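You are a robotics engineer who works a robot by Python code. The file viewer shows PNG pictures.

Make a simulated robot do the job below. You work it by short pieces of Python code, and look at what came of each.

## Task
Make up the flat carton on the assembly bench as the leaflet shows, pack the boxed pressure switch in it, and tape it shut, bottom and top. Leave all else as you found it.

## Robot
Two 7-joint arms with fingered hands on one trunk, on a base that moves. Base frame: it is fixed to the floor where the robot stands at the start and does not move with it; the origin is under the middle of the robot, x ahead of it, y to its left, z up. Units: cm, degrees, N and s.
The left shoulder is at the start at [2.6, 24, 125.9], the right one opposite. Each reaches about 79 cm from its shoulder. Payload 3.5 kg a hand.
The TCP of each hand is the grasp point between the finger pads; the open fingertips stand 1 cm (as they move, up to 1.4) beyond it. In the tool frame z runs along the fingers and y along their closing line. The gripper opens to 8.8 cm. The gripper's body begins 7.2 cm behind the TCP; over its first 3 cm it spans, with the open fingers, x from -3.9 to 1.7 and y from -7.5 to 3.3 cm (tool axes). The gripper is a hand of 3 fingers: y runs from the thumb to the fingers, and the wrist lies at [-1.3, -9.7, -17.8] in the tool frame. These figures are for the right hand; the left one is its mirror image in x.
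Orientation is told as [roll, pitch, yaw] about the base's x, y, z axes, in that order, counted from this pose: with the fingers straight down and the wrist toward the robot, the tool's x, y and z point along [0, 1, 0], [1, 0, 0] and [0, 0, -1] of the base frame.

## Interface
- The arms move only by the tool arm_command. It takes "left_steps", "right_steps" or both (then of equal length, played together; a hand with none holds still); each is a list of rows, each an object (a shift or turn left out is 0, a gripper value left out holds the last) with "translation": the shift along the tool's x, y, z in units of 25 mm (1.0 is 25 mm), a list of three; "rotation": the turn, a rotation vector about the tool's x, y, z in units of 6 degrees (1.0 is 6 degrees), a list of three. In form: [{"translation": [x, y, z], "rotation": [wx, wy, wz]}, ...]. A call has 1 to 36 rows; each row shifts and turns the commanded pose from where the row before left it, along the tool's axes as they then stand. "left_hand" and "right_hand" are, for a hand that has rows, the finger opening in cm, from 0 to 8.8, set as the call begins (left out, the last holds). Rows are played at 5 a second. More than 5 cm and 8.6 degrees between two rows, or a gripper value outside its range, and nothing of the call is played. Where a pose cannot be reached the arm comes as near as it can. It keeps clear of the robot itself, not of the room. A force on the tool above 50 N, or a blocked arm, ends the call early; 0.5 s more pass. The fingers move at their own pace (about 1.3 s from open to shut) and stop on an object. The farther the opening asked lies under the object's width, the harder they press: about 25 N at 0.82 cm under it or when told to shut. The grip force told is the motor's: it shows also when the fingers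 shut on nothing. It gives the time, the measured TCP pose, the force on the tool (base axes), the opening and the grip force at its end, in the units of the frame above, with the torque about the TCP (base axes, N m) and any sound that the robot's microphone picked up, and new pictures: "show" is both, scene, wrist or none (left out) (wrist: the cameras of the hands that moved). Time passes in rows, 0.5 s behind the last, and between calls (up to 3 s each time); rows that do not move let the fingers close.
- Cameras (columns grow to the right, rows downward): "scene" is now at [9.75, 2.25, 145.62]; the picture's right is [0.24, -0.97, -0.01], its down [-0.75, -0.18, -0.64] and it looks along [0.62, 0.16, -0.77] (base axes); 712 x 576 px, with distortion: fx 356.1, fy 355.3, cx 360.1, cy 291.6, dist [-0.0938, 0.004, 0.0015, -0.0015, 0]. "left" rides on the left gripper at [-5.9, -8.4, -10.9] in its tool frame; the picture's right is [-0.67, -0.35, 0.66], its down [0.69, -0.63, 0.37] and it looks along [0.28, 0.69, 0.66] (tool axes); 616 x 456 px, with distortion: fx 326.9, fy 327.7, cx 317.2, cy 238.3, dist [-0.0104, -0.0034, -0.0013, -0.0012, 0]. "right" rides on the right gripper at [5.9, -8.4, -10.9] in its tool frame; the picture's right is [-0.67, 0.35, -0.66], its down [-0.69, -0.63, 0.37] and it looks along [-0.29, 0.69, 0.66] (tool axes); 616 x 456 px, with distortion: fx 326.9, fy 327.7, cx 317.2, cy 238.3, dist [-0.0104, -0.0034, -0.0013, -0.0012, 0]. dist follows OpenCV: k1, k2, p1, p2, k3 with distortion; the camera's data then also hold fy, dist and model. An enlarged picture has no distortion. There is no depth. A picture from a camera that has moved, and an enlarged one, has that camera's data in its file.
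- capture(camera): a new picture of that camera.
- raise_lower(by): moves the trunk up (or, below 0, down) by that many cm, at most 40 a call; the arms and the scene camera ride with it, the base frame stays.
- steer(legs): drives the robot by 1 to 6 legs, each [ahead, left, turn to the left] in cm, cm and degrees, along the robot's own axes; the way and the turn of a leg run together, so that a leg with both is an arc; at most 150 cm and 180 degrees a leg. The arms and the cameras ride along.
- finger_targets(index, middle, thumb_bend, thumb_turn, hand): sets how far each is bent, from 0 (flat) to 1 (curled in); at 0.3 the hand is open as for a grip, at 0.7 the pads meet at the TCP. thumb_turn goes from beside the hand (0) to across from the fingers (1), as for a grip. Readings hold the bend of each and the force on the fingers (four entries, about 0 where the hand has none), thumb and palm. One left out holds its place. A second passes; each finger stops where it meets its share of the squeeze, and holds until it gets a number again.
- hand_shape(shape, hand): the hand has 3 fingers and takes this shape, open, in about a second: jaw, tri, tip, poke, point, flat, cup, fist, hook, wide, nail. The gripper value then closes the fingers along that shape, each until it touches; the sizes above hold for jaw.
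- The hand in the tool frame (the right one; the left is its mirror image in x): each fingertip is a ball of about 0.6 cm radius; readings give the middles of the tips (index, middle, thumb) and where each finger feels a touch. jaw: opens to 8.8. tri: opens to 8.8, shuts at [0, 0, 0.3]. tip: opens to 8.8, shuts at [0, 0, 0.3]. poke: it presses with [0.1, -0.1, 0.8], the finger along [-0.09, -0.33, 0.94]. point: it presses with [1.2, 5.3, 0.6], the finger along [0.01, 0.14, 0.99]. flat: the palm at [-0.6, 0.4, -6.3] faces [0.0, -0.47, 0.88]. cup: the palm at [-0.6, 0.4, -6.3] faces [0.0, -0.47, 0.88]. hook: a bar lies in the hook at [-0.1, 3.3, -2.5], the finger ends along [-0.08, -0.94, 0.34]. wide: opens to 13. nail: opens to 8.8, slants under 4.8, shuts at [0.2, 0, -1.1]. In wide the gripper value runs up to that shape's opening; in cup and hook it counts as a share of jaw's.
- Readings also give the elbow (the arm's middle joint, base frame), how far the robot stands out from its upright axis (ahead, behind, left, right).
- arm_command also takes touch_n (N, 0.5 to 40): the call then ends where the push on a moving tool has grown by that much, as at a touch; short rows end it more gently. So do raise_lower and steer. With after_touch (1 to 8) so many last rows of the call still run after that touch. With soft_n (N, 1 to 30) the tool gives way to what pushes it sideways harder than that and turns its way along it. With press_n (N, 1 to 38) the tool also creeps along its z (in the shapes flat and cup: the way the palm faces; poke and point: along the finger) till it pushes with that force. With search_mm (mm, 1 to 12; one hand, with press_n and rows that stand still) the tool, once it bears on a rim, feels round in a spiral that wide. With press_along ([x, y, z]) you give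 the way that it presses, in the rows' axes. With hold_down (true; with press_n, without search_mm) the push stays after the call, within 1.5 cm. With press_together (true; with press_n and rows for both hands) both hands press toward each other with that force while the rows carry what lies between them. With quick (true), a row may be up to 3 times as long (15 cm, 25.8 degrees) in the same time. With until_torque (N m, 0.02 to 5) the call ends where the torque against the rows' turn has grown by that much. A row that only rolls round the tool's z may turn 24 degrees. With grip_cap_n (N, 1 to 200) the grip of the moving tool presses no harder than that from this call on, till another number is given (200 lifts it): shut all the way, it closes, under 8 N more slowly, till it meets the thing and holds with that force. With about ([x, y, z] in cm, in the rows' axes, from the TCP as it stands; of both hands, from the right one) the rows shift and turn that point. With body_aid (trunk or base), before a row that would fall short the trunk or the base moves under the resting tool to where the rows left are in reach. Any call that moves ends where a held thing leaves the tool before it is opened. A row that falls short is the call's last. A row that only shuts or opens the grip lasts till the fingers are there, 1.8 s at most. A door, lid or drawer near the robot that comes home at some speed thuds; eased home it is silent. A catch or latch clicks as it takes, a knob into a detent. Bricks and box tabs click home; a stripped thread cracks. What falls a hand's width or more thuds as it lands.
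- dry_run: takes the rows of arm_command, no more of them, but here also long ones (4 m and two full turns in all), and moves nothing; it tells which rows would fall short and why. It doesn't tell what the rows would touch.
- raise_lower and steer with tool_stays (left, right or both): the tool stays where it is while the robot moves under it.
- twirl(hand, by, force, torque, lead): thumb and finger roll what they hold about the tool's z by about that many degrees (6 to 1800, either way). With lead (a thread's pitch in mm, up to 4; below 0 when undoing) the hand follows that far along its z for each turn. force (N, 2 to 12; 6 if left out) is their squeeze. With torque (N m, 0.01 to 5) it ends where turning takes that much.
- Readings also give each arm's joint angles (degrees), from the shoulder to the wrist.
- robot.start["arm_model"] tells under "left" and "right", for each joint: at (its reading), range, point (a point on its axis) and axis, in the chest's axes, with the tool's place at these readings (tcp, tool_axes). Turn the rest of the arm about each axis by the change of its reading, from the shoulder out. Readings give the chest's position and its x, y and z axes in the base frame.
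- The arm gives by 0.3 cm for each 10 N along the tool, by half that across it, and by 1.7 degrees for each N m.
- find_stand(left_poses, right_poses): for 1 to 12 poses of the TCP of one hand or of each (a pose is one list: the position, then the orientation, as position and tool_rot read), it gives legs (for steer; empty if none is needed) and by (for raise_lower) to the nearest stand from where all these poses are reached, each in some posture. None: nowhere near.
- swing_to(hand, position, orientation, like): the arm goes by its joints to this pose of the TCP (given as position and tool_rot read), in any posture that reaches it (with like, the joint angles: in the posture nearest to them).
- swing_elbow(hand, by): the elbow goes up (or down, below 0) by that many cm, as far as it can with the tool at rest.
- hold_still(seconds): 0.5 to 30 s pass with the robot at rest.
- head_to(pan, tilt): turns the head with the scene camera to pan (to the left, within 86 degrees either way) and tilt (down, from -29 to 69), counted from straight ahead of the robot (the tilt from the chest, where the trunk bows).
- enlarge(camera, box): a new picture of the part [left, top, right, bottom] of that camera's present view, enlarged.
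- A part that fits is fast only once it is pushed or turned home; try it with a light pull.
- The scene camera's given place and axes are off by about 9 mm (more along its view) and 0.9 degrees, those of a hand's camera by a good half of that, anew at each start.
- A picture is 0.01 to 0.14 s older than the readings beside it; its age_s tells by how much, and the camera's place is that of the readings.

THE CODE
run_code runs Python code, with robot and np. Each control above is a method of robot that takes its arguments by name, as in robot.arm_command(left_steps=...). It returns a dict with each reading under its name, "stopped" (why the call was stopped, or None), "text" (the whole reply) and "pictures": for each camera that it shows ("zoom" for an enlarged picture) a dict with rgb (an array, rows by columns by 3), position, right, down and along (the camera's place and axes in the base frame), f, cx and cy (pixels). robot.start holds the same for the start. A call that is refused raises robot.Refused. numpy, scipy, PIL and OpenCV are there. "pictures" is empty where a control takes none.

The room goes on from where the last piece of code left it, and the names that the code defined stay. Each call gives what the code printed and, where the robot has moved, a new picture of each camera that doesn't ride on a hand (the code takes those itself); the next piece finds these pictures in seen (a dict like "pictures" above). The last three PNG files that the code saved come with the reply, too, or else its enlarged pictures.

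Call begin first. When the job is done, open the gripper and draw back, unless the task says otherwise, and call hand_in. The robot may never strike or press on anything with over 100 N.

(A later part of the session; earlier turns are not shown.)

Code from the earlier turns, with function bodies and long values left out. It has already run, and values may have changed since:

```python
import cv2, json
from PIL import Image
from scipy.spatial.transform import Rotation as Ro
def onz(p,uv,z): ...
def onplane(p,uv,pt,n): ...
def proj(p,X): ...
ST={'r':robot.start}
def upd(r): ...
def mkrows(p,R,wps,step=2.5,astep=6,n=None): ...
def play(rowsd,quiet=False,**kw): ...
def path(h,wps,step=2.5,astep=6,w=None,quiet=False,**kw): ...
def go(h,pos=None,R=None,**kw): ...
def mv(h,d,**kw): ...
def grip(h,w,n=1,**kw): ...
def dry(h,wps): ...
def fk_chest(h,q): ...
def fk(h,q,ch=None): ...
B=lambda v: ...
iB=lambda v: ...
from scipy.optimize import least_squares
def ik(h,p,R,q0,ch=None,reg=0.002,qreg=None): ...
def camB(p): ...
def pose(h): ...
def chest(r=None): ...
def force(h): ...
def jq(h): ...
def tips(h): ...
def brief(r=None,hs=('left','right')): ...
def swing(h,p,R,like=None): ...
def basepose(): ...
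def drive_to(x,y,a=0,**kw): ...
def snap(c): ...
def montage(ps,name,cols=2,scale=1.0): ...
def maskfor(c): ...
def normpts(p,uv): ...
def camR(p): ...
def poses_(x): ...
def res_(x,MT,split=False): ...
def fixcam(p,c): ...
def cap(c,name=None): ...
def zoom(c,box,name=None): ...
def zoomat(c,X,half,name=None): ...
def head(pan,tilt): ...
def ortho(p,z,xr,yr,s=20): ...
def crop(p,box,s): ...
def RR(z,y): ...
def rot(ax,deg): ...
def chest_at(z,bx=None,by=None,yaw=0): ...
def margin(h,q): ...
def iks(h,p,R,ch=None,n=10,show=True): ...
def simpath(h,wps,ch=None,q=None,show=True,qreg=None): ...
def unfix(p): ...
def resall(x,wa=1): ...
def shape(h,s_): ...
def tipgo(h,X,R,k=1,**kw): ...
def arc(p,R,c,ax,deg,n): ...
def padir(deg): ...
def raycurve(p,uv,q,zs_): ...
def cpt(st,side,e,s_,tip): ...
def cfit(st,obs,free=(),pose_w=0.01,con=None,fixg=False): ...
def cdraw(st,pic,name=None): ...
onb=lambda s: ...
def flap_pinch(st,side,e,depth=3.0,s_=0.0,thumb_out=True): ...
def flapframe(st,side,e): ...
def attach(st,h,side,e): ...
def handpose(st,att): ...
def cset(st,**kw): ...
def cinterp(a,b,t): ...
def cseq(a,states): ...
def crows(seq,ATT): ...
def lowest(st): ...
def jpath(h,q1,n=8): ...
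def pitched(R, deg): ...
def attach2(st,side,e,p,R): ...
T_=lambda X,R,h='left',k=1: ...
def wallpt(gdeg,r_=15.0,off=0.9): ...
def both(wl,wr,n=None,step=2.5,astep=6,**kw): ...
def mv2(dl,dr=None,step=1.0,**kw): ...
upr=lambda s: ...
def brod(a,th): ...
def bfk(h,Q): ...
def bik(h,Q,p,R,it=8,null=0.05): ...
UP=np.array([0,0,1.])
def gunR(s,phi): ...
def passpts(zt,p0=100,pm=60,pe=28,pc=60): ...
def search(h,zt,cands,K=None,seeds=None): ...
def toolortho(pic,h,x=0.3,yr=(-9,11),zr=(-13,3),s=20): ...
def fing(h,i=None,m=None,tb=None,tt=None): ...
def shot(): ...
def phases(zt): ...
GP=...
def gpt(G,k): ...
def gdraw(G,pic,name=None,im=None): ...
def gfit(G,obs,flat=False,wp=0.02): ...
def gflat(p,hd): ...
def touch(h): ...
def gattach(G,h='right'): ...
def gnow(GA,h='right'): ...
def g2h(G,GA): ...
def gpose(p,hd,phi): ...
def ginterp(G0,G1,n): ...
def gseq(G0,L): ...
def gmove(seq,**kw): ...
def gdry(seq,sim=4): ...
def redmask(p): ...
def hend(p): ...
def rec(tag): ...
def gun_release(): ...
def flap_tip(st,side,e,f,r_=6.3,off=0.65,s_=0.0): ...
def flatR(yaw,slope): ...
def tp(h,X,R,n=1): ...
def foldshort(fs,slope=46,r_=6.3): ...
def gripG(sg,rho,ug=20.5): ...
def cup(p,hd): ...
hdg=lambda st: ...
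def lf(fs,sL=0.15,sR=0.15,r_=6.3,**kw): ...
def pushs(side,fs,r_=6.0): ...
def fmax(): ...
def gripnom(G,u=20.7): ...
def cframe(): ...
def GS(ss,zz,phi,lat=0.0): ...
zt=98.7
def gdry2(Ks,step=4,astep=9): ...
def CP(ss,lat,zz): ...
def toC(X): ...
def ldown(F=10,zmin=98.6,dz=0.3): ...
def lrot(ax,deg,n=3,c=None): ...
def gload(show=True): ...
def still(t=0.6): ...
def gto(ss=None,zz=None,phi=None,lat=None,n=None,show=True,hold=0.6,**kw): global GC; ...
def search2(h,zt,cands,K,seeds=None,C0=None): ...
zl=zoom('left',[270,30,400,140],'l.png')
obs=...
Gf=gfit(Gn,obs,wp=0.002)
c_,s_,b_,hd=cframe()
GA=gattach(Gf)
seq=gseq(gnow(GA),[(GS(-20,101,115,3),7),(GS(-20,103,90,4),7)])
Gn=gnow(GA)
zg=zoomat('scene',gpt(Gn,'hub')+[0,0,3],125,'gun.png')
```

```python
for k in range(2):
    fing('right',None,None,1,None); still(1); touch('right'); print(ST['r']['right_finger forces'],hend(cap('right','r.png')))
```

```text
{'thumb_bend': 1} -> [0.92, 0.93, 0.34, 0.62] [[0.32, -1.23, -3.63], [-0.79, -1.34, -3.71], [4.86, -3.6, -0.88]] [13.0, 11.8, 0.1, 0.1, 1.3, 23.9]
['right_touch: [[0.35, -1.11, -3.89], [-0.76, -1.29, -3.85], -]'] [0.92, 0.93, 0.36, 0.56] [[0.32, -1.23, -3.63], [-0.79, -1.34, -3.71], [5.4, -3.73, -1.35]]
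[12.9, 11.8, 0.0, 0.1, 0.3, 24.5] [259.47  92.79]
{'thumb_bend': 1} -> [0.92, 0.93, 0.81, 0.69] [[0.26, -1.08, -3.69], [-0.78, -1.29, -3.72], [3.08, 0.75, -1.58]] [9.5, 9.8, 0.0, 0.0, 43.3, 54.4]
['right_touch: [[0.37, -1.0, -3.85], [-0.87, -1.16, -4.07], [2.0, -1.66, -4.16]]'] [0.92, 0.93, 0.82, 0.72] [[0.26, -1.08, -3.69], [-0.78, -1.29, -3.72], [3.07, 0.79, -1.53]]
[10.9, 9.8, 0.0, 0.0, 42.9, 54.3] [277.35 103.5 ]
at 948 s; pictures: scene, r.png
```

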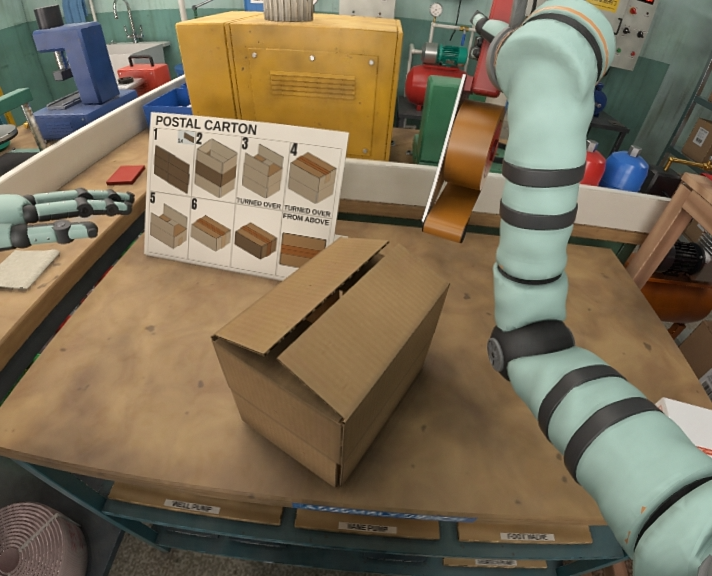

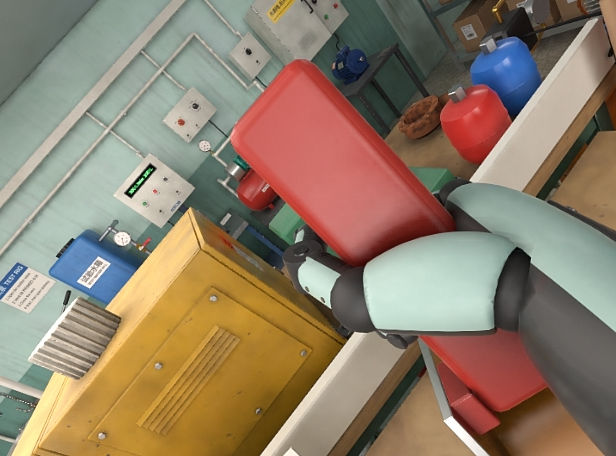

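```python
fing('right',1,1); print(hend(cap('right','r.png')))
seq=gseq(gnow(GA),[(GS(-20,103,115,3),6),(GS(-20,102,140,0),7)])
simpath('right',[g2h(g,GA) for g in seq[5::7]])
gmove(seq); still(1); print(hend(cap('right','r.png')))
Gn=gnow(GA); zg=zoomat('scene',gpt(Gn,'hub')+[0,0,-1],80,'gun.png'); zl=zoomat('left',gpt(Gn,'hub'),70,'l.png')
```

```text
{'index': 1, 'middle': 1} -> [0.92, 0.93, 0.83, 0.68] [[0.26, -1.08, -3.69], [-0.78, -1.29, -3.72], [3.43, 0.98, -1.87]] [13.4, 13.0, 0.0, 0.0, 46.3, 64.1]
[283.97  96.27]
   [102.28  -1.77 119.67] [  80.   27.   23.   81.   37. -114.  148.] err 0.0 m 24 elb [ 69.  -8. 104.]
   [108.72  -1.97 111.07] [  89.   36.   21.   42.   44. -103.  150.] err 0.0 m 22 elb [ 70. -10. 110.]
t=952.0 stopped=None
 right: p=[108.61  -2.17 111.33] rpy=[ 57.5  54.8 -67.8] F=[-0.2  1.  -3.5] M=[-0.02 -0.4  -0.03] w=2.57 g=66.2 ff=[16.9, 14.1, 0.0, 0.0, 41.5, 60.2] j=[  90   33   30   43   37 -104  147] elb=[ 70.  -9. 110.]
  > stops so far: 1, the hardest at 52 N
[287.29  87.84]
at 953 s; pictures: scene, r.png, gun.png, l.png
```

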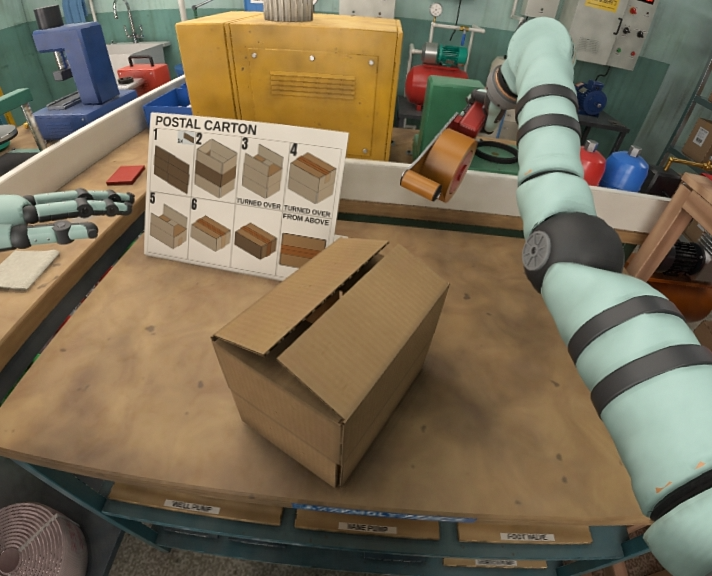

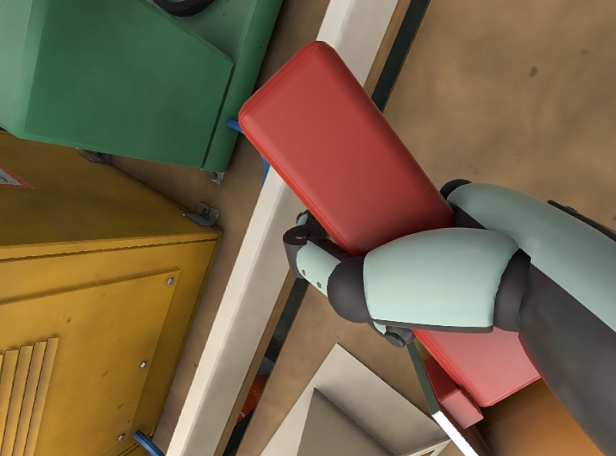

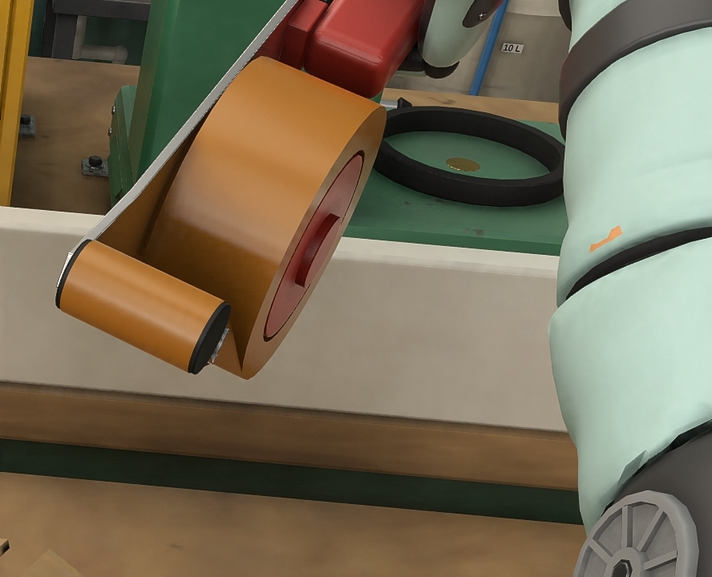

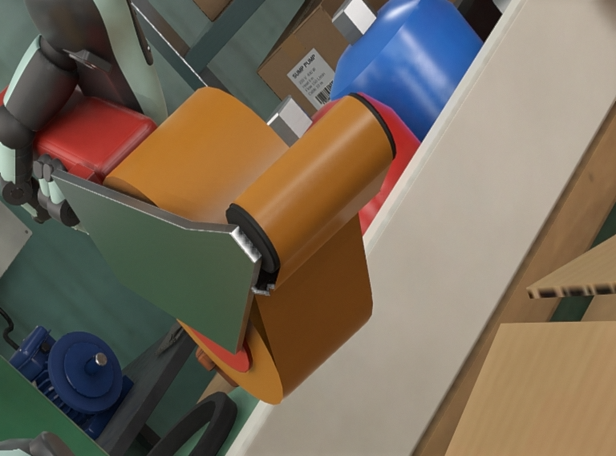

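```python
GP['pk']=[7.2,7.1,-3.0]
obs=[(zl,(54,172),'pto'),(zl,(251,243),'rollerb'),(zl,(372,125),'roller'),(zl,(240,352),'pk'),(zg,(211,338),'roller'),(zg,(73,273),'rollerb'),(zg,(321,251),'hub')]
Gf=gfit(Gn,obs,wp=0.001); gdraw(Gf,zl,'d.png'); gdraw(Gf,zg,'d2.png'); print(gattach(Gf)); print(toC(Gf[0]))
print((np.array([s_,b_,UP])@Gf[1]).T.round(2)); pr=cap('right','r.png'); gdraw(Gf,pr,'d3.png')
```

```text
gun [ 86.82   4.74 107.76] [[0.393, -0.078, -0.916], [0.791, -0.479, 0.38], [-0.468, -0.875, -0.126]] res [0.28 0.17 0.11 0.14 0.14 0.09 0.41] d [-2.3   1.07  5.56 14.86 11.87  2.6 ]
(array([-21.44,  -5.33,  -7.53]), array([[-0.11,  0.99, -0.04],
       [ 0.88,  0.11,  0.47],
       [ 0.47,  0.02, -0.88]]))
[-17.62   0.09 107.76]
[[-0.38 -0.13 -0.92]
 [-0.92  0.03  0.38]
 [-0.02  0.99 -0.13]]
at 953 s; pictures: d2.png, r.png, d3.png
```

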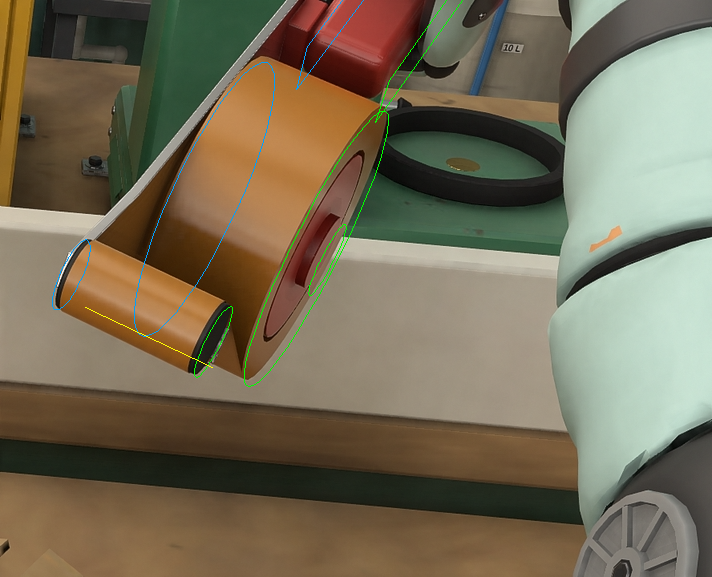

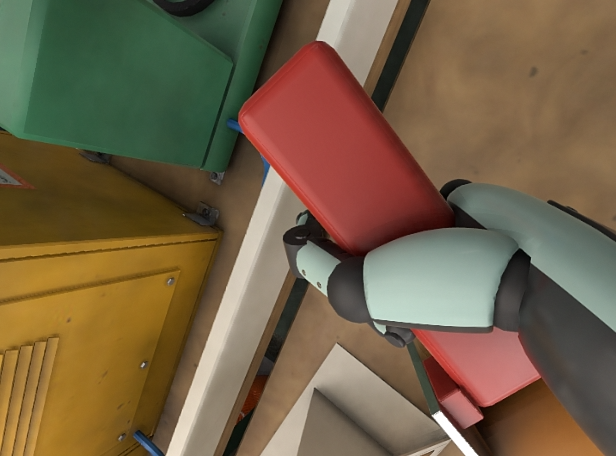

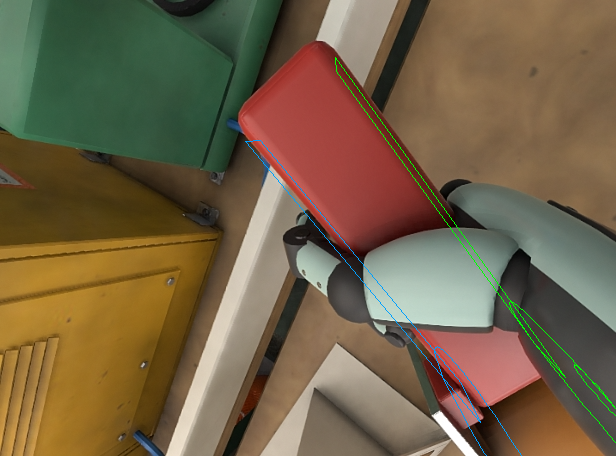

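```python
GP['hub']=[6.14,10.6,2.65]
Gf=gfit(Gf,obs,wp=0.001); GA=gattach(Gf); print(GA)
simpath('right',[g2h(GS(*k),GA) for k in [(-17,100,160),(-16,93.2,160),(-13.55,98.5,150),(-12.2,99.9,115),(-7,99.9,95),(0,99.9,90)]])
K2=[(-5,zt+1.2,90),(2,zt+1.2,85),(12.2,zt+1.2,70),(13.55,zt,38),(13.55,zt-6,36),(14,zt-6,48),(14,zt-6,65)]
cands=[(150.5,bx,by,cz,yw) for bx in (4,8,12,16) for by in (5,13,21,29) for cz in (104,110,116,122) for yw in (0,10,20,30)]
sc,Qs=search2('right',zt,cands,K2); idx=np.argsort(-sc)[:14]
for i in idx: print(cands[i][1:],round(sc[i]),Qs[i][0].round(0),Qs[i][2].round(0),Qs[i][4].round(0),Qs[i][6].round(0))
```

```text
gun [ 86.88   4.71 107.73] [[0.39, -0.085, -0.917], [0.789, -0.482, 0.381], [-0.474, -0.872, -0.12]] res [0.22 0.17 0.12 0.09 0.14 0.07 0.27] d [ 0.07 -0.04 -0.02 -0.3   0.16 -0.38]
(array([-21.38,  -5.28,  -7.51]), array([[-0.11,  0.99, -0.04],
       [ 0.88,  0.11,  0.46],
       [ 0.47,  0.01, -0.89]]))
   [108.49  -1.64 101.99] [  82.   32.   22.   43.   39. -101.  149.] err 0.0 m 23 elb [ 69. -10. 106.]
   [107.62  -1.14  95.19] [ 72.  30.  18.  50.  42. -97. 150.] err 0.0 m 22 elb [ 68. -11. 100.]
   [104.89   0.4  104.39] [  72.   28.   15.   68.   43. -111.  159.] err 0.0 m 13 elb [ 68. -10. 100.]
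   [ 97.32   4.69 117.31] [  69.   26.    2.   98.   26. -112.  158.] err 0.0 m 14 elb [67. -9. 98.]
   [ 86.84  10.61 121.25] [  67.   18.   -9.  115.    6. -114.  153.] err 0.0 m 19 elb [65. -5. 95.]
   [ 79.11  14.99 121.85] [  67.    6.  -17.  121.   -7. -120.  149.] err 0.0 m 23 elb [62.  0. 94.]
(4, 5, 104, 30) 23 [ 81.  20.  13.  88. -12. -79. 127.] [ 75.   4. -14. 109. -34. -92. 130.] [ 56.   9. -42. 108. -73. -77. 140.] [ 61.   0. -23. 112. -50. -85. 135.]
(4, 13, 104, 20) 23 [ 82.  19.  10.  86.  -5. -76. 126.] [ 74.   4. -16. 115. -26. -92. 128.] [ 53.  10. -45. 116. -72. -72. 139.] [ 59.   0. -25. 118. -44. -82. 131.]
(8, 5, 104, 30) 22 [ 78.  17.  12.  98. -10. -87. 127.] [ 75.   2. -19. 114. -34. -99. 130.] [ 57.   8. -48. 111. -71. -83. 137.] [ 61.  -1. -28. 115. -50. -92. 134.]
(8, 13, 104, 20) 21 [ 79.  17.   9.  96.  -2. -85. 126.] [ 74.   2. -20. 120. -26. -99. 128.] [ 54.  10. -51. 119. -70. -79. 136.] [ 58.  -1. -31. 123. -44. -88. 131.]
(8, 13, 110, 20) 21 [ 68.  13.   8.  95.  -9. -75. 128.] [ 59.   0. -24. 119. -35. -89. 133.] [ 42.   9. -52. 111. -81. -77. 150.] [ 44.  -2. -33. 118. -55. -79. 139.]
(4, 13, 110, 30) 21 [ 63.  23.  17.  96.  -5. -73. 124.] [ 55.   8. -12. 123. -33. -85. 127.] [ 36.  16. -41. 116. -83. -73. 149.] [ 40.   4. -21. 123. -54. -74. 134.]
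(8, 5, 110, 30) 21 [ 67.  13.  11.  97. -16. -78. 129.] [ 61.  -0. -22. 112. -43. -91. 135.] [ 46.   6. -49. 102. -81. -83. 150.] [ 48.  -2. -31. 111. -59. -85. 143.]
(12, 13, 110, 20) 20 [ 65.  11.   6. 105.  -7. -83. 128.] [ 59.  -1. -29. 123. -35. -97. 132.] [ 42.   8. -59. 114. -80. -82. 146.] [ 43.  -3. -40. 122. -56. -85. 138.]
(8, 21, 110, 10) 20 [ 69.  14.   5.  91.  -2. -69. 126.] [ 57.   2. -24. 123. -27. -85. 130.] [ 38.  12. -53. 118. -83. -68. 151.] [ 41.  -1. -33. 124. -49. -71. 134.]
(4, 21, 104, 10) 20 [ 84.  19.   6.  81.   2. -70. 124.] [ 73.   4. -16. 118. -18. -89. 127.] [ 49.  11. -45. 121. -72. -63. 139.] [ 57.   1. -26. 123. -36. -77. 128.]
(12, 5, 104, 30) 19 [ 77.  14.  10. 106.  -9. -95. 126.] [  76.   -1.  -23.  117.  -35. -106.  130.] [ 58.   6. -54. 113. -70. -90. 134.] [ 61.  -4. -34. 118. -51. -98. 134.]
(12, 5, 110, 30) 19 [ 64.  11.   8. 106. -15. -86. 129.] [ 61.  -2. -27. 116. -43. -98. 135.] [ 46.   5. -55. 105. -79. -88. 147.] [ 47.  -4. -37. 114. -59. -92. 143.]
(4, 21, 104, 0) 19 [ 93.  10.   1.  66.  -4. -60. 128.] [ 78.  -2. -22. 108. -20. -84. 133.] [ 54.   4. -49. 112. -74. -61. 146.] [ 63.  -4. -32. 112. -37. -74. 135.]
(4, 5, 110, 30) 18 [ 70.  16.  13.  87. -19. -71. 129.] [ 62.   1. -17. 107. -43. -84. 136.] [ 46.   8. -44.  99. -82. -78. 154.] [ 49.  -1. -25. 107. -59. -79. 144.]
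at 953 s; pictures: none, as the robot has not moved
```

```python
RH=rot(padir(-85),2.5)@flatR(-85,6)
def lhold(ss=-5,lat=1.7,F=11,z0=99.25,R=None):
    R=RH if R is None else R
    w1=tp('left',CP(ss,lat,z0+7),R); w2=tp('left',CP(ss,lat,z0+3.3),R)
    path('left',[w1[:2],w2[:2]],step=2.5,quiet=True)
    mv('left',[0,0,-3.1],step=0.4,quiet=True); still(0.5); print(toC(tips('left')).round(2).tolist(),force('left'))
    ldown(F,zmin=z0-0.6)
simpath('left',[tp('left',CP(-5,1.7,106),RH),tp('left',CP(-5,1.7,99.2),RH)])
lhold()
z=zoomat('scene',CP(0,0,94),140,'j1.png')
```

```text
[ 73.73  17.07 101.06] [ 80.  18. -28.  71. 128. -98. -21.] err 0.0 m 36 elb [ 49.  42. 101.]
   [73.73 17.07 94.26] [ 72.  15. -27.  71. 122. -97. -27.] err 0.0 m 38 elb [47. 41. 97.]
[[-2.74, 2.11, 99.61], [-4.65, 1.77, 99.7], [1.38, 0.36, 100.1]] [ 1.15 -0.85  3.4 ]
[-4.92  2.01 99.22] [-0.39  0.08  4.2 ] [1.0, 1.4, 0.1, 0.1, 2.0, 0.1]
[-4.79  1.89 99.24] [-0.32 -1.57  5.9 ] [3.1, 1.4, 0.1, 0.1, 2.0, 0.0]
[-4.93  1.79 99.13] [ 0.45 -0.81 12.3 ] [4.3, 5.7, 0.0, 0.0, 2.1, 0.0]
at 963 s; pictures: scene, j1.png
```

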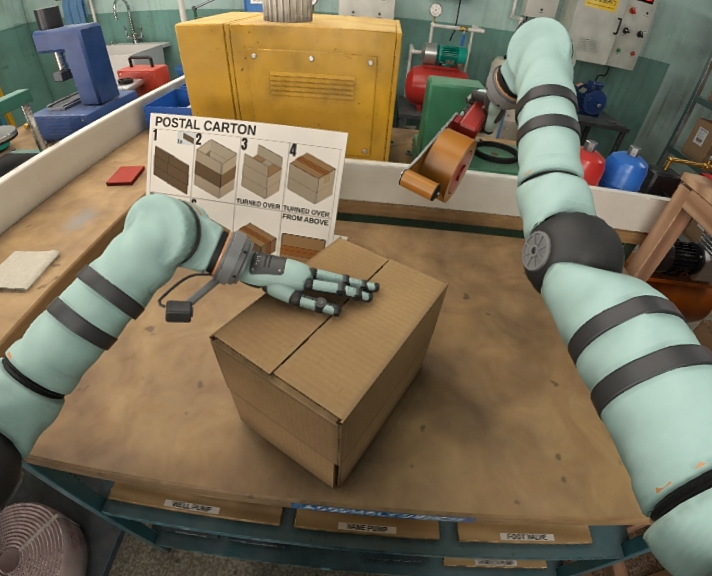

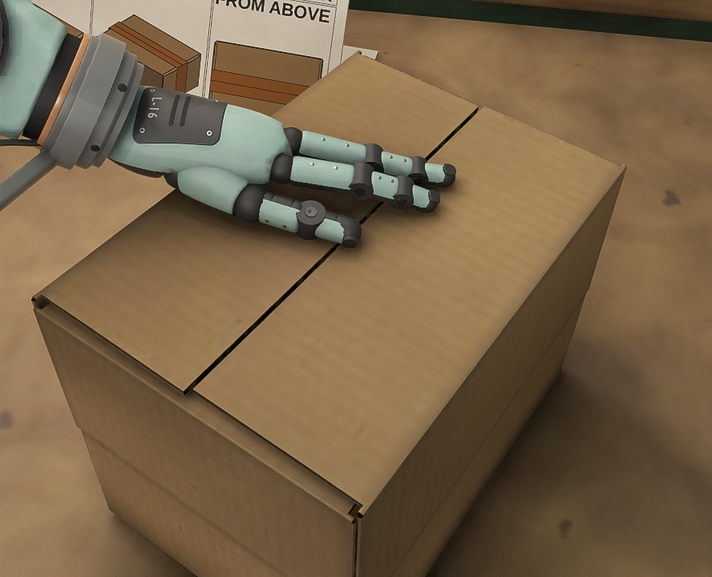

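```python
print([toC(onz(z,uv,98.7))[:2].round(2).tolist() for uv in ((479,107),(189,392),(358,53),(626,166),(33,299),(363,513))])
seq=gseq(gnow(GA),[(GS(-17,102,138,0),8),(GS(-16,93.2,138,0),8)])
gmove(seq); GC=[-16,93.2,138,0.0]; still(1); gload(); print(hend(cap('right','r.png')))
gto(-14.4)
for ss in (-13.9,-13.5,-13.1,-12.7,-12.3,-11.9):
    f=gto(ss)
    if f[0]<-6: break
print(hend(cap('right','r.png')))
Gn=gnow(GA); z2=zoomat('scene',CP(-17,0,100),90,'j2.png'); gdraw(Gn,z2,'d.png')
```

```text
[[-11.5, 0.06], [12.0, 0.02], [-11.53, -8.51], [-11.96, 8.99], [12.46, -8.76], [12.11, 8.74]]
t=967.8 stopped=None
 right: p=[105.5    0.04 103.36] rpy=[ 65.7  35.7 -64.4] F=[-0.1  0.6 -4. ] M=[-0.03 -0.39 -0.02] w=2.72 g=74.1 ff=[22.4, 16.1, 0.1, 0.0, 44.7, 66.1] j=[ 67  23  18  75  28 -99 148] elb=[66. -9. 97.]
  > stops so far: 1, the hardest at 52 N
roller [-15.89  -0.06  93.14] phi 138.3 Fr [-0.3 -0.   0.1] F [-0.1 -0.9  0. ] M [ 0.08  0.03 -0.01] | L [ 0.3  0.2 12. ] ff [22.5, 16.2, 0.1, 0.1, 44.8, 66.3]  []
[294.35  80.68]
roller [-14.26  -0.21  93.23] phi 138.3 Fr [-0.2  0.1  0. ] F [-0.1 -0.   0.1] M [0.08 0.03 0.01] | L [ 0.4 -0.2 11.8] ff [23.0, 16.4, 0.0, 0.0, 45.1, 67.1]  []
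roller [-13.58  -0.36  93.26] phi 138.3 Fr [-0.2  0.   0.3] F [ 0.2 -0.3  0.8] M [ 0.1  -0.   -0.02] | L [ 0.   1.2 11.9] ff [23.4, 16.6, 0.1, 0.1, 45.4, 67.7]  []
roller [-13.12  -0.22  93.31] phi 138.3 Fr [-0.9 -0.3  0.6] F [-1.1  0.4  0.5] M [ 0.02 -0.02 -0.05] | L [ 0.1  1.  13.3] ff [23.6, 16.7, 0.0, 0.0, 45.4, 68.2]  []
roller [-12.98  -0.07  93.22] phi 138.2 Fr [-0.7  0.3  0. ] F [-0.4  0.2  0.5] M [0.06 0.09 0.07] | L [ 0.4  0.3 12.4] ff [24.0, 16.6, 0.0, 0.1, 46.3, 68.0]  []
roller [-12.68   0.01  93.21] phi 138.1 Fr [-2.5  0.   0.6] F [-2.1  0.   1.4] M [0.09 0.16 0.1 ] | L [-0.1  0.3 12.3] ff [24.6, 16.3, 0.1, 0.0, 47.3, 67.6]  []
roller [-12.4   -0.18  93.06] phi 137.8 Fr [-3.2  0.1  0.6] F [-2.9 -0.6  0.9] M [0.12 0.22 0.16] | L [ 0.9  0.7 11.5] ff [24.7, 16.4, 0.0, 0.0, 48.0, 67.1]  []
roller [-12.    -0.16  93.06] phi 137.8 Fr [-4.1 -0.1  0.7] F [-3.9 -0.6  0.9] M [0.07 0.29 0.19] | L [ 0.1  0.  12.5] ff [24.8, 16.3, 0.1, 0.0, 48.9, 66.5]  []
[297.28  72.32]
at 979 s; pictures: scene, r.png, j2.png, d.png
```

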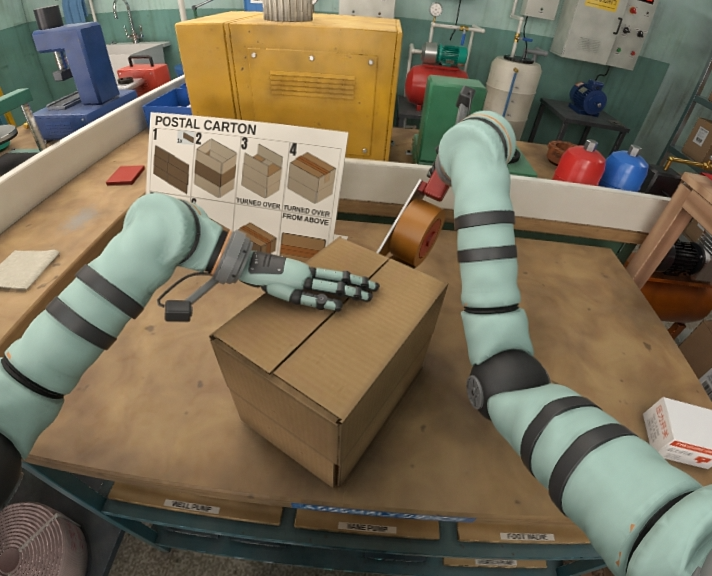

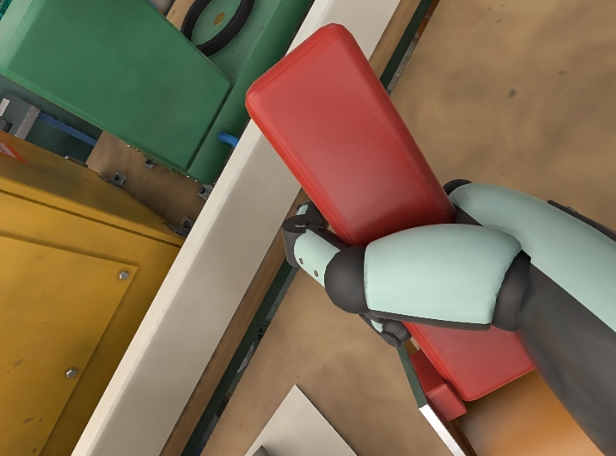

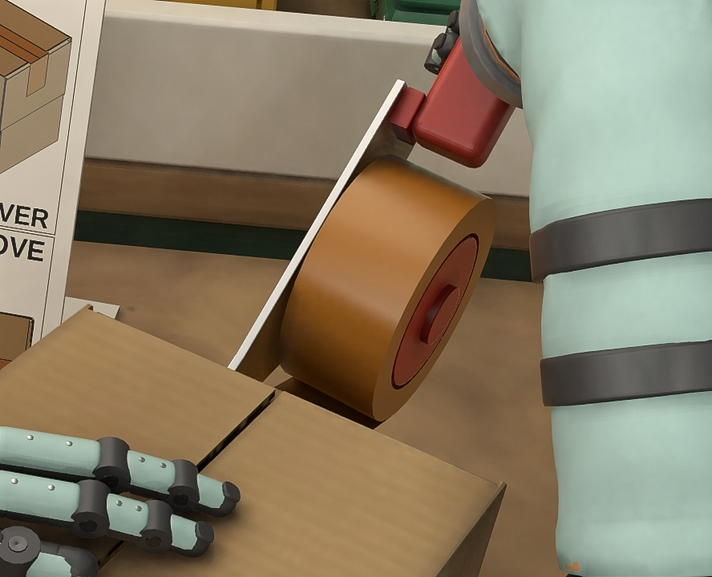

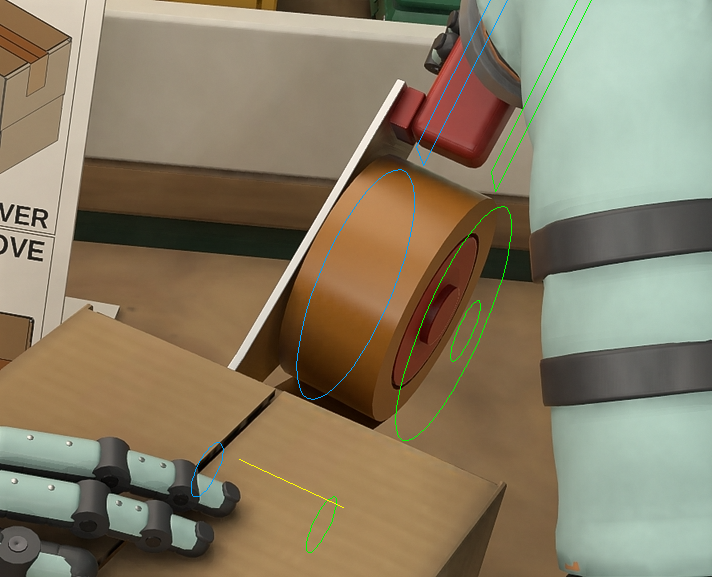

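```python
def ongun(pic,uv,G,ax,val):
    X=onplane(pic,uv,G[0]+val*G[1][:,ax],G[1][:,ax]); return (X-G[0])@G[1]
print('pt proj',proj(pr,gpt(Gf,'pt')),'hend',hend(pr),ongun(pr,hend(pr),Gf,0,2.3))
pr2=cap('right','r.png')
A=np.array(pr['rgb'],np.uint8)[300:456,350:560]; B_=np.array(pr2['rgb'],np.uint8)[300:456,350:560]
Image.fromarray(np.hstack([A,B_])).resize((1260,468),Image.LANCZOS).save('c.png')
```

```text
pt proj [[435.14 425.58]] hend [287.33  87.82] [ 2.3  29.44  0.08]
at 979 s; pictures: r.png, c.png
```

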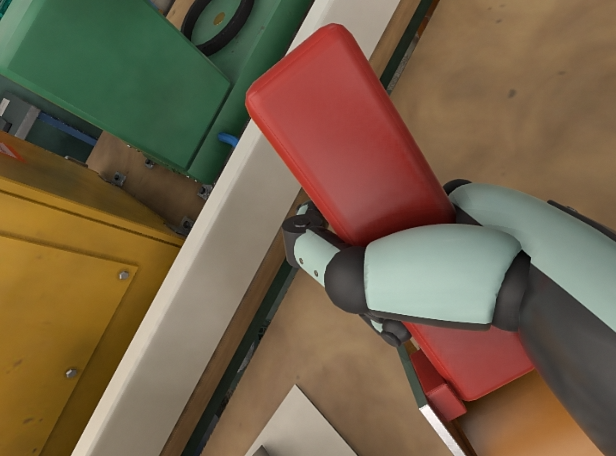

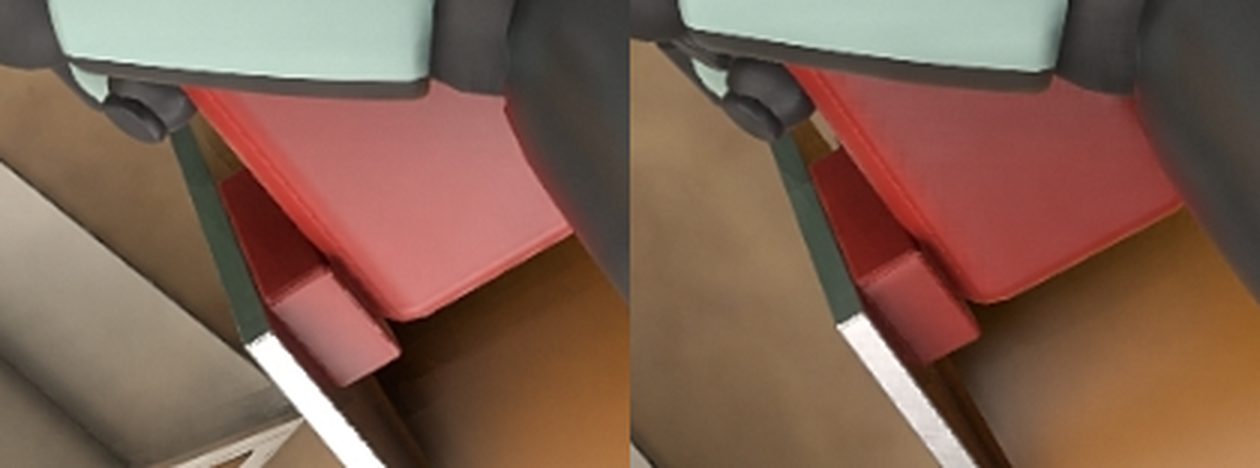

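```python
GP['ptR']=list(ongun(pr,(436.7,413.3),Gf,0,1.6)); GP['heR']=[2.3,29.44,0.08]; print(GP['ptR'])
def gshow(G):
    c,s,b,hd=cframe(); M=np.array([s,b,UP])@G[1]
    print('roller',toC(G[0]).round(2),'phi %.1f'%np.degrees(np.arctan2(M[2,1],M[0,1])),'axis yaw %.1f tilt %.1f'%(np.degrees(np.arcsin(-M[0,2])),np.degrees(np.arcsin(M[2,2]))))
G2=gfit(Gn,[(z2,(446,313),'hub'),(z2,(401,82),'pt'),(pr2,(423.3,406.3),'ptR'),(pr2,hend(pr2),'heR')],wp=0.01); gshow(G2); gdraw(G2,z2,'d.png'); print(gattach(G2))
```

```text
[np.float64(1.6000000000000063), np.float64(18.520984040902356), np.float64(-2.518695506232946)]
gun [85.42  8.   90.12] [[0.73, -0.333, -0.596], [0.481, -0.369, 0.795], [-0.485, -0.868, -0.109]] res [0.05 0.12 0.08 0.16] d [  3.37   0.27  -2.94  -0.01 -12.49  -0.38]
roller [-14.81  -2.05  90.12] phi 127.0 axis yaw 0.3 tilt -6.2
(array([-21.64,  -2.57,  -3.95]), array([[ 0.09,  0.99, -0.12],
       [ 0.85, -0.02,  0.53],
       [ 0.52, -0.15, -0.84]]))
at 979 s; pictures: d.png
```

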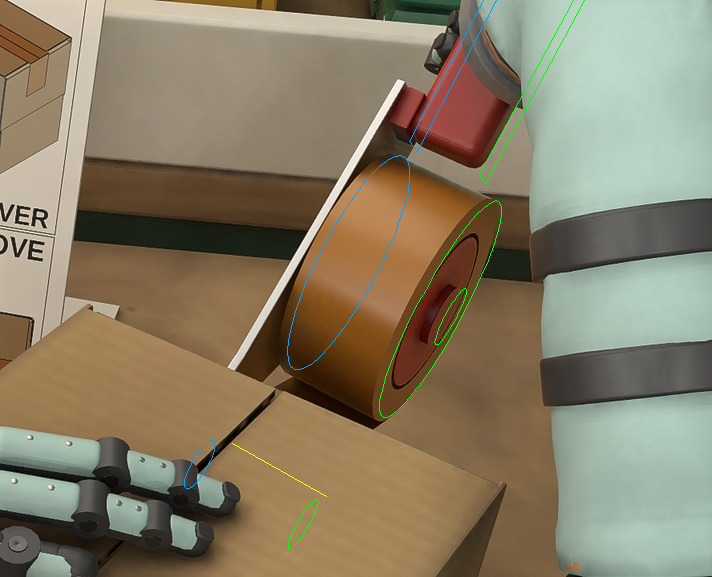

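```python
th_=np.linspace(0,2*np.pi,361)
CURV={'edge':np.array([[1.6,18.1,-2.85]])+np.linspace(0,1,200)[:,None]*np.array([[-1.3,-13.8,0]]),
 'rp':np.c_[6.14+5.4*np.cos(th_),10.6+5.4*np.sin(th_),np.full(361,2.3)],'rm':np.c_[6.14+5.4*np.cos(th_),10.6+5.4*np.sin(th_),np.full(361,-2.5)]}
def gfit2(G,obs,cur=(),con=None,wp=0.01):
    def mk(x):
        Q=Ro.from_rotvec(np.radians(x[3:])).as_matrix(); c=G[0]+G[1]@[3.4,21,0]; return (c+Q@(G[0]-c)+x[:3],Q@G[1])
    def f(x):
        g=mk(x); out=[]
        for pic,uv,k in obs:
            X=gpt(g,k); out+=list((proj(pic,X)[0]-uv)*((X-pic['position'])@pic['along'])/pic['f'])
        for pic,uv,k in cur:
            X=CURV[k]@g[1].T+g[0]; q=proj(pic,X); d=np.linalg.norm(q-uv,axis=1); i=min(max(d.argmin(),1),len(q)-2); t=q[i+1]-q[i-1]; t/=np.linalg.norm(t)
            e=q[i]-uv; out.append((t[0]*e[1]-t[1]*e[0])*((X[i]-pic['position'])@pic['along'])/pic['f'])
        if con: out+=list(con(g))
        return np.r_[out,x[:3]*wp*10,x[3:]*wp]
    s=least_squares(f,np.zeros(6),diff_step=None); g=mk(s.x); print('res',s.fun[:-6].round(2),'d',s.x); gshow(g); return g
G2=gfit2(Gn,[(z2,(446,313),'hub'),(z2,(401,82),'pt'),(pr2,(423.3,406.3),'ptR'),(pr2,hend(pr2),'heR')],[(z2,(232,368),'edge'),(z2,(496,205),'rp'),(z2,(380,421),'rp'),(z2,(427,277),'rp'),(z2,(283,330),'rm'),(z2,(385,155),'rm')],con=lambda g:[(toC(g[0])[0]+13.35)*1.0])
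gdraw(G2,z2,'d.png'); print(gattach(G2))
```

```text
res [-0.14  0.21  0.1  -0.08 -0.03  0.07 -0.16 -0.15 -0.08  0.02  0.04  0.08
  0.03 -0.1  -0.03] d [ 0.43  0.1   0.1   1.93 -6.69 -0.87]
roller [-13.38  -1.79  91.74] phi 133.0 axis yaw -0.6 tilt -5.1
(array([-21.38,  -4.34,  -5.19]), array([[-0.02,  0.99, -0.11],
       [ 0.86,  0.07,  0.5 ],
       [ 0.51, -0.09, -0.86]]))
at 979 s; pictures: d.png
```

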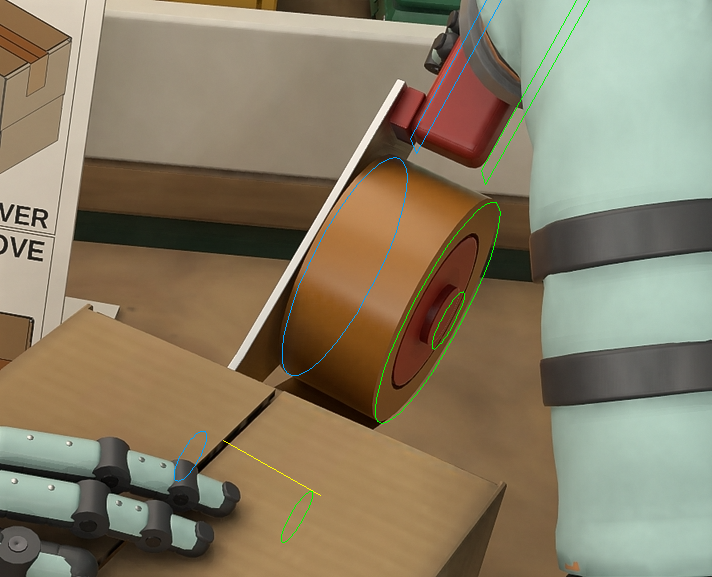

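```python
for zz in (93.7,94.2,94.8): gto(zz=zz,hold=1.2)
print(hend(cap('right','r.png')))
```

```text
roller [-11.96   0.14  93.67] phi 137.8 Fr [-3.6 -0.1  0.4] F [-3.5 -0.5  0.4] M [0.05 0.3  0.16] | L [ 0.8  0.1 12.5] ff [24.9, 16.6, 0.0, 0.0, 48.6, 66.6]  []
roller [-11.92  -0.15  93.92] phi 137.8 Fr [-2.8  0.2 -0.1] F [-2.3 -0.6  0.3] M [0.08 0.34 0.17] | L [ 0.8  0.5 12.1] ff [25.0, 16.4, 0.0, 0.1, 49.1, 66.7]  []
roller [-12.    -0.18  94.61] phi 137.7 Fr [-3.5 -0.2  0.2] F [-3.2 -0.8  0.5] M [0.03 0.35 0.13] | L [-0.5 -1.  12.2] ff [25.0, 16.4, 0.0, 0.1, 48.9, 66.7]  []
[297.66  71.93]
at 986 s; pictures: scene, r.png
```

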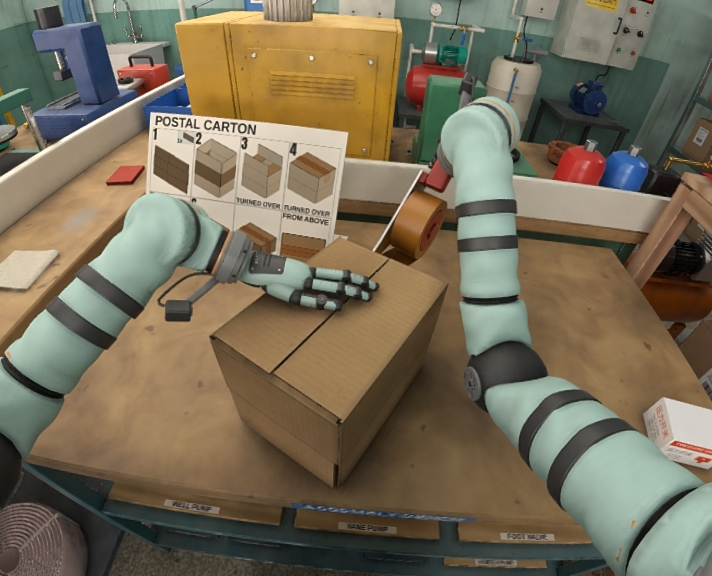

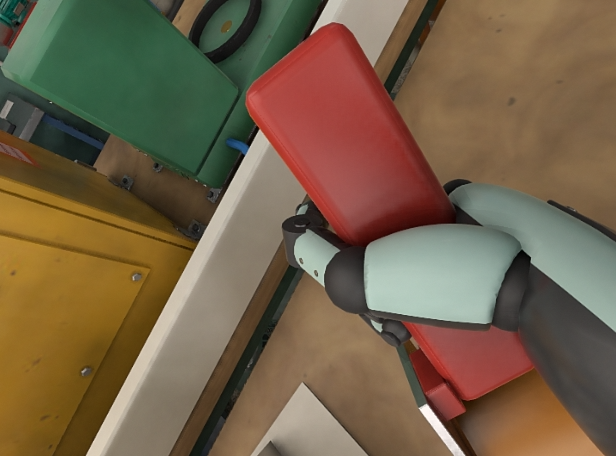

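```python
for zz in (96.5,98.0,99.0): gto(zz=zz,hold=0.8)
gto(-13.4,99.4); gto(-13.9,101); gto(-13.9,103)
z2=zoomat('scene',CP(-14,0,101),50,'j2.png'); pr2=cap('right','r.png')
Gn=gnow(gattach(G2) if False else GA); z3=zoomat('scene',CP(-19,0,106),90,'j3.png')
```

```text
roller [-11.9   -0.26  96.29] phi 137.8 Fr [-2.5  0.1  0.1] F [-2.2 -0.2  0.7] M [0.09 0.28 0.13] | L [ 0.7  1.1 10.4] ff [25.0, 16.4, 0.1, 0.1, 48.8, 66.9]  []
roller [-11.75  -0.24  97.99] phi 137.9 Fr [-2.6  0.2 -0.1] F [-2.5  0.6  0.2] M [0.12 0.31 0.12] | L [ 0.7  0.  11.5] ff [25.3, 16.7, 0.0, 0.0, 49.3, 67.2]  []
roller [-11.78  -0.22  98.92] phi 137.9 Fr [-2.6  0.3 -0.1] F [-2.6  0.3 -0.1] M [0.12 0.31 0.16] | L [ 0.9  0.3 13. ] ff [25.3, 16.4, 0.1, 0.1, 49.7, 67.6]  []
roller [-13.29  -0.33  99.34] phi 138.3 Fr [ 0.5  0.4 -0.1] F [ 0.9 -0.   0.3] M [0.08 0.   0.03] | L [-0.1  0.6 12.1] ff [25.2, 16.8, 0.1, 0.1, 47.2, 69.8]  []
roller [-13.68  -0.3  101.01] phi 138.3 Fr [-0.   0.1  0.2] F [0.  0.3 0.3] M [ 0.09 -0.01 -0.02] | L [ 0.5 -0.  12.1] ff [25.3, 16.8, 0.0, 0.1, 47.3, 69.9]  []
roller [-13.66  -0.19 102.98] phi 138.3 Fr [0.5 0.2 0.1] F [0.6 0.1 0.3] M [ 0.08 -0.05 -0.02] | L [-1.3  1.  12.5] ff [25.3, 16.9, 0.1, 0.1, 47.3, 69.8]  []
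at 997 s; pictures: scene, j2.png, r.png, j3.png
```

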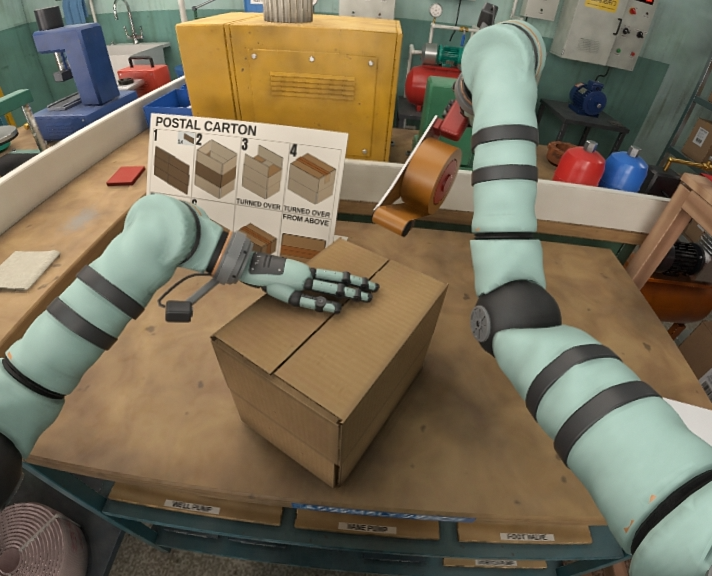

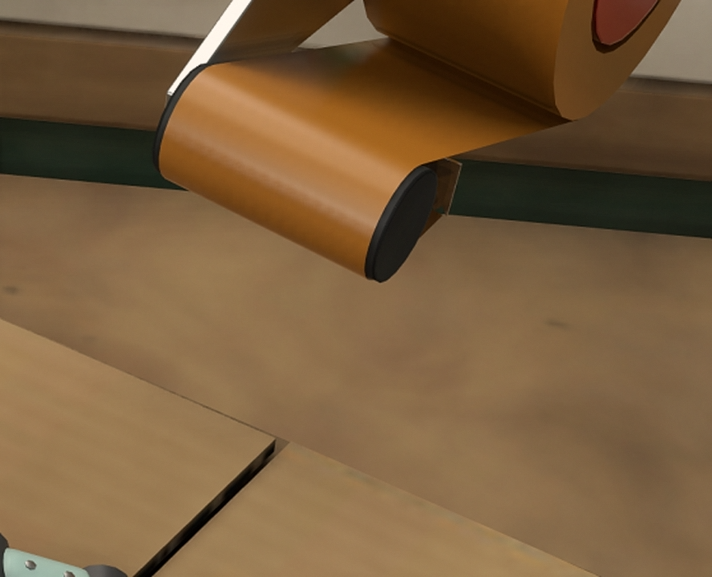

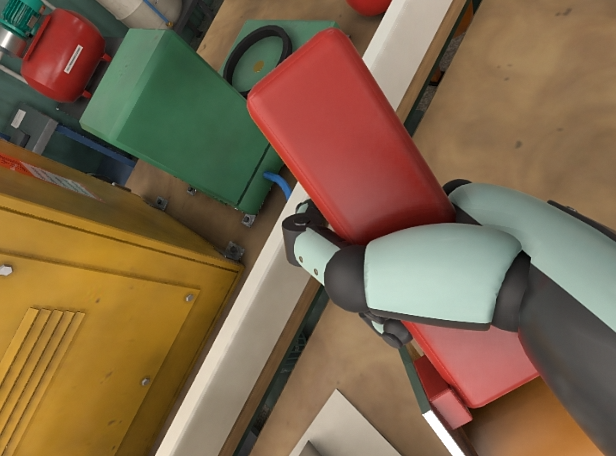

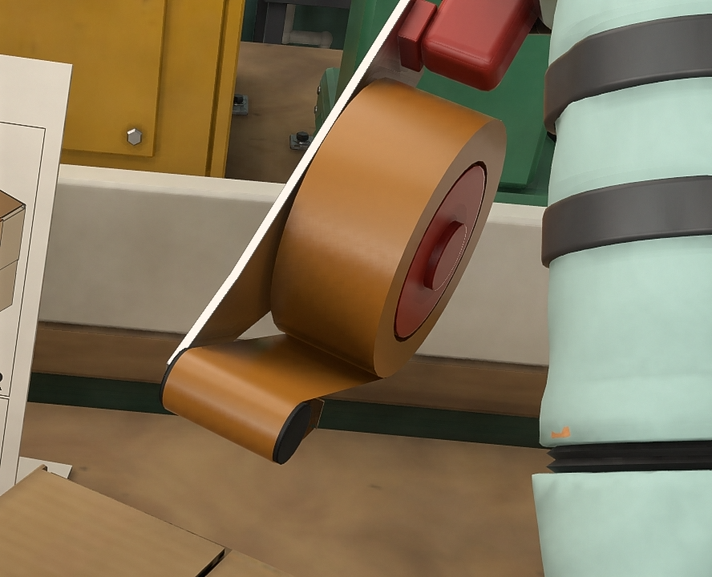

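```python
def ptR(pic):
    im=np.array(pic['rgb'],float)[370:456,380:480]; m=(im.min(2)>150)&(np.ptp(im,axis=2)<45)
    n,lab,st,ce=cv2.connectedComponentsWithStats(m.astype(np.uint8)); 
    if n<2: return None
    k=1+st[1:,4].argmax(); yy,xx=np.nonzero(lab==k); d=xx*0.58+yy*0.81; sel=d<d.min()+2.0
    return np.array([xx[sel].mean()+380,yy[sel].mean()+370])
print(ptR(pr),ptR(pr2))
G3=gfit2(Gn,[(z3,(452,256),'hub'),(z3,(292,432),'roller'),(z3,(177,378),'rollerb'),(z3,(171,362),'pb'),(pr2,(426,411),'ptR'),(pr2,hend(pr2),'heR')],[(z3,(503,124),'rp'),(z3,(382,376),'rp'),(z3,(420,215),'rp'),(z3,(273,300),'rm'),(z3,(380,80),'rm'),(z3,(408,2),'edge')])
gdraw(G3,z3,'d.png'); print(gattach(G3))
```

```text
[435.63 413.47] [425.69 412.81]
res [ 0.03  0.19  0.17  0.02 -0.06 -0.09 -0.17  0.04  0.02  0.01 -0.15 -0.14
  0.08  0.07 -0.01 -0.   -0.1   0.07] d [ 0.36  0.11  0.09  2.85 -0.25 -1.72]
roller [-13.7   -1.52 103.46] phi 139.5 axis yaw -1.9 tilt -2.7
(array([-20.94,  -6.15,  -6.49]), array([[-0.13,  0.99, -0.09],
       [ 0.87,  0.15,  0.47],
       [ 0.48, -0.02, -0.88]]))
at 997 s; pictures: d.png
```

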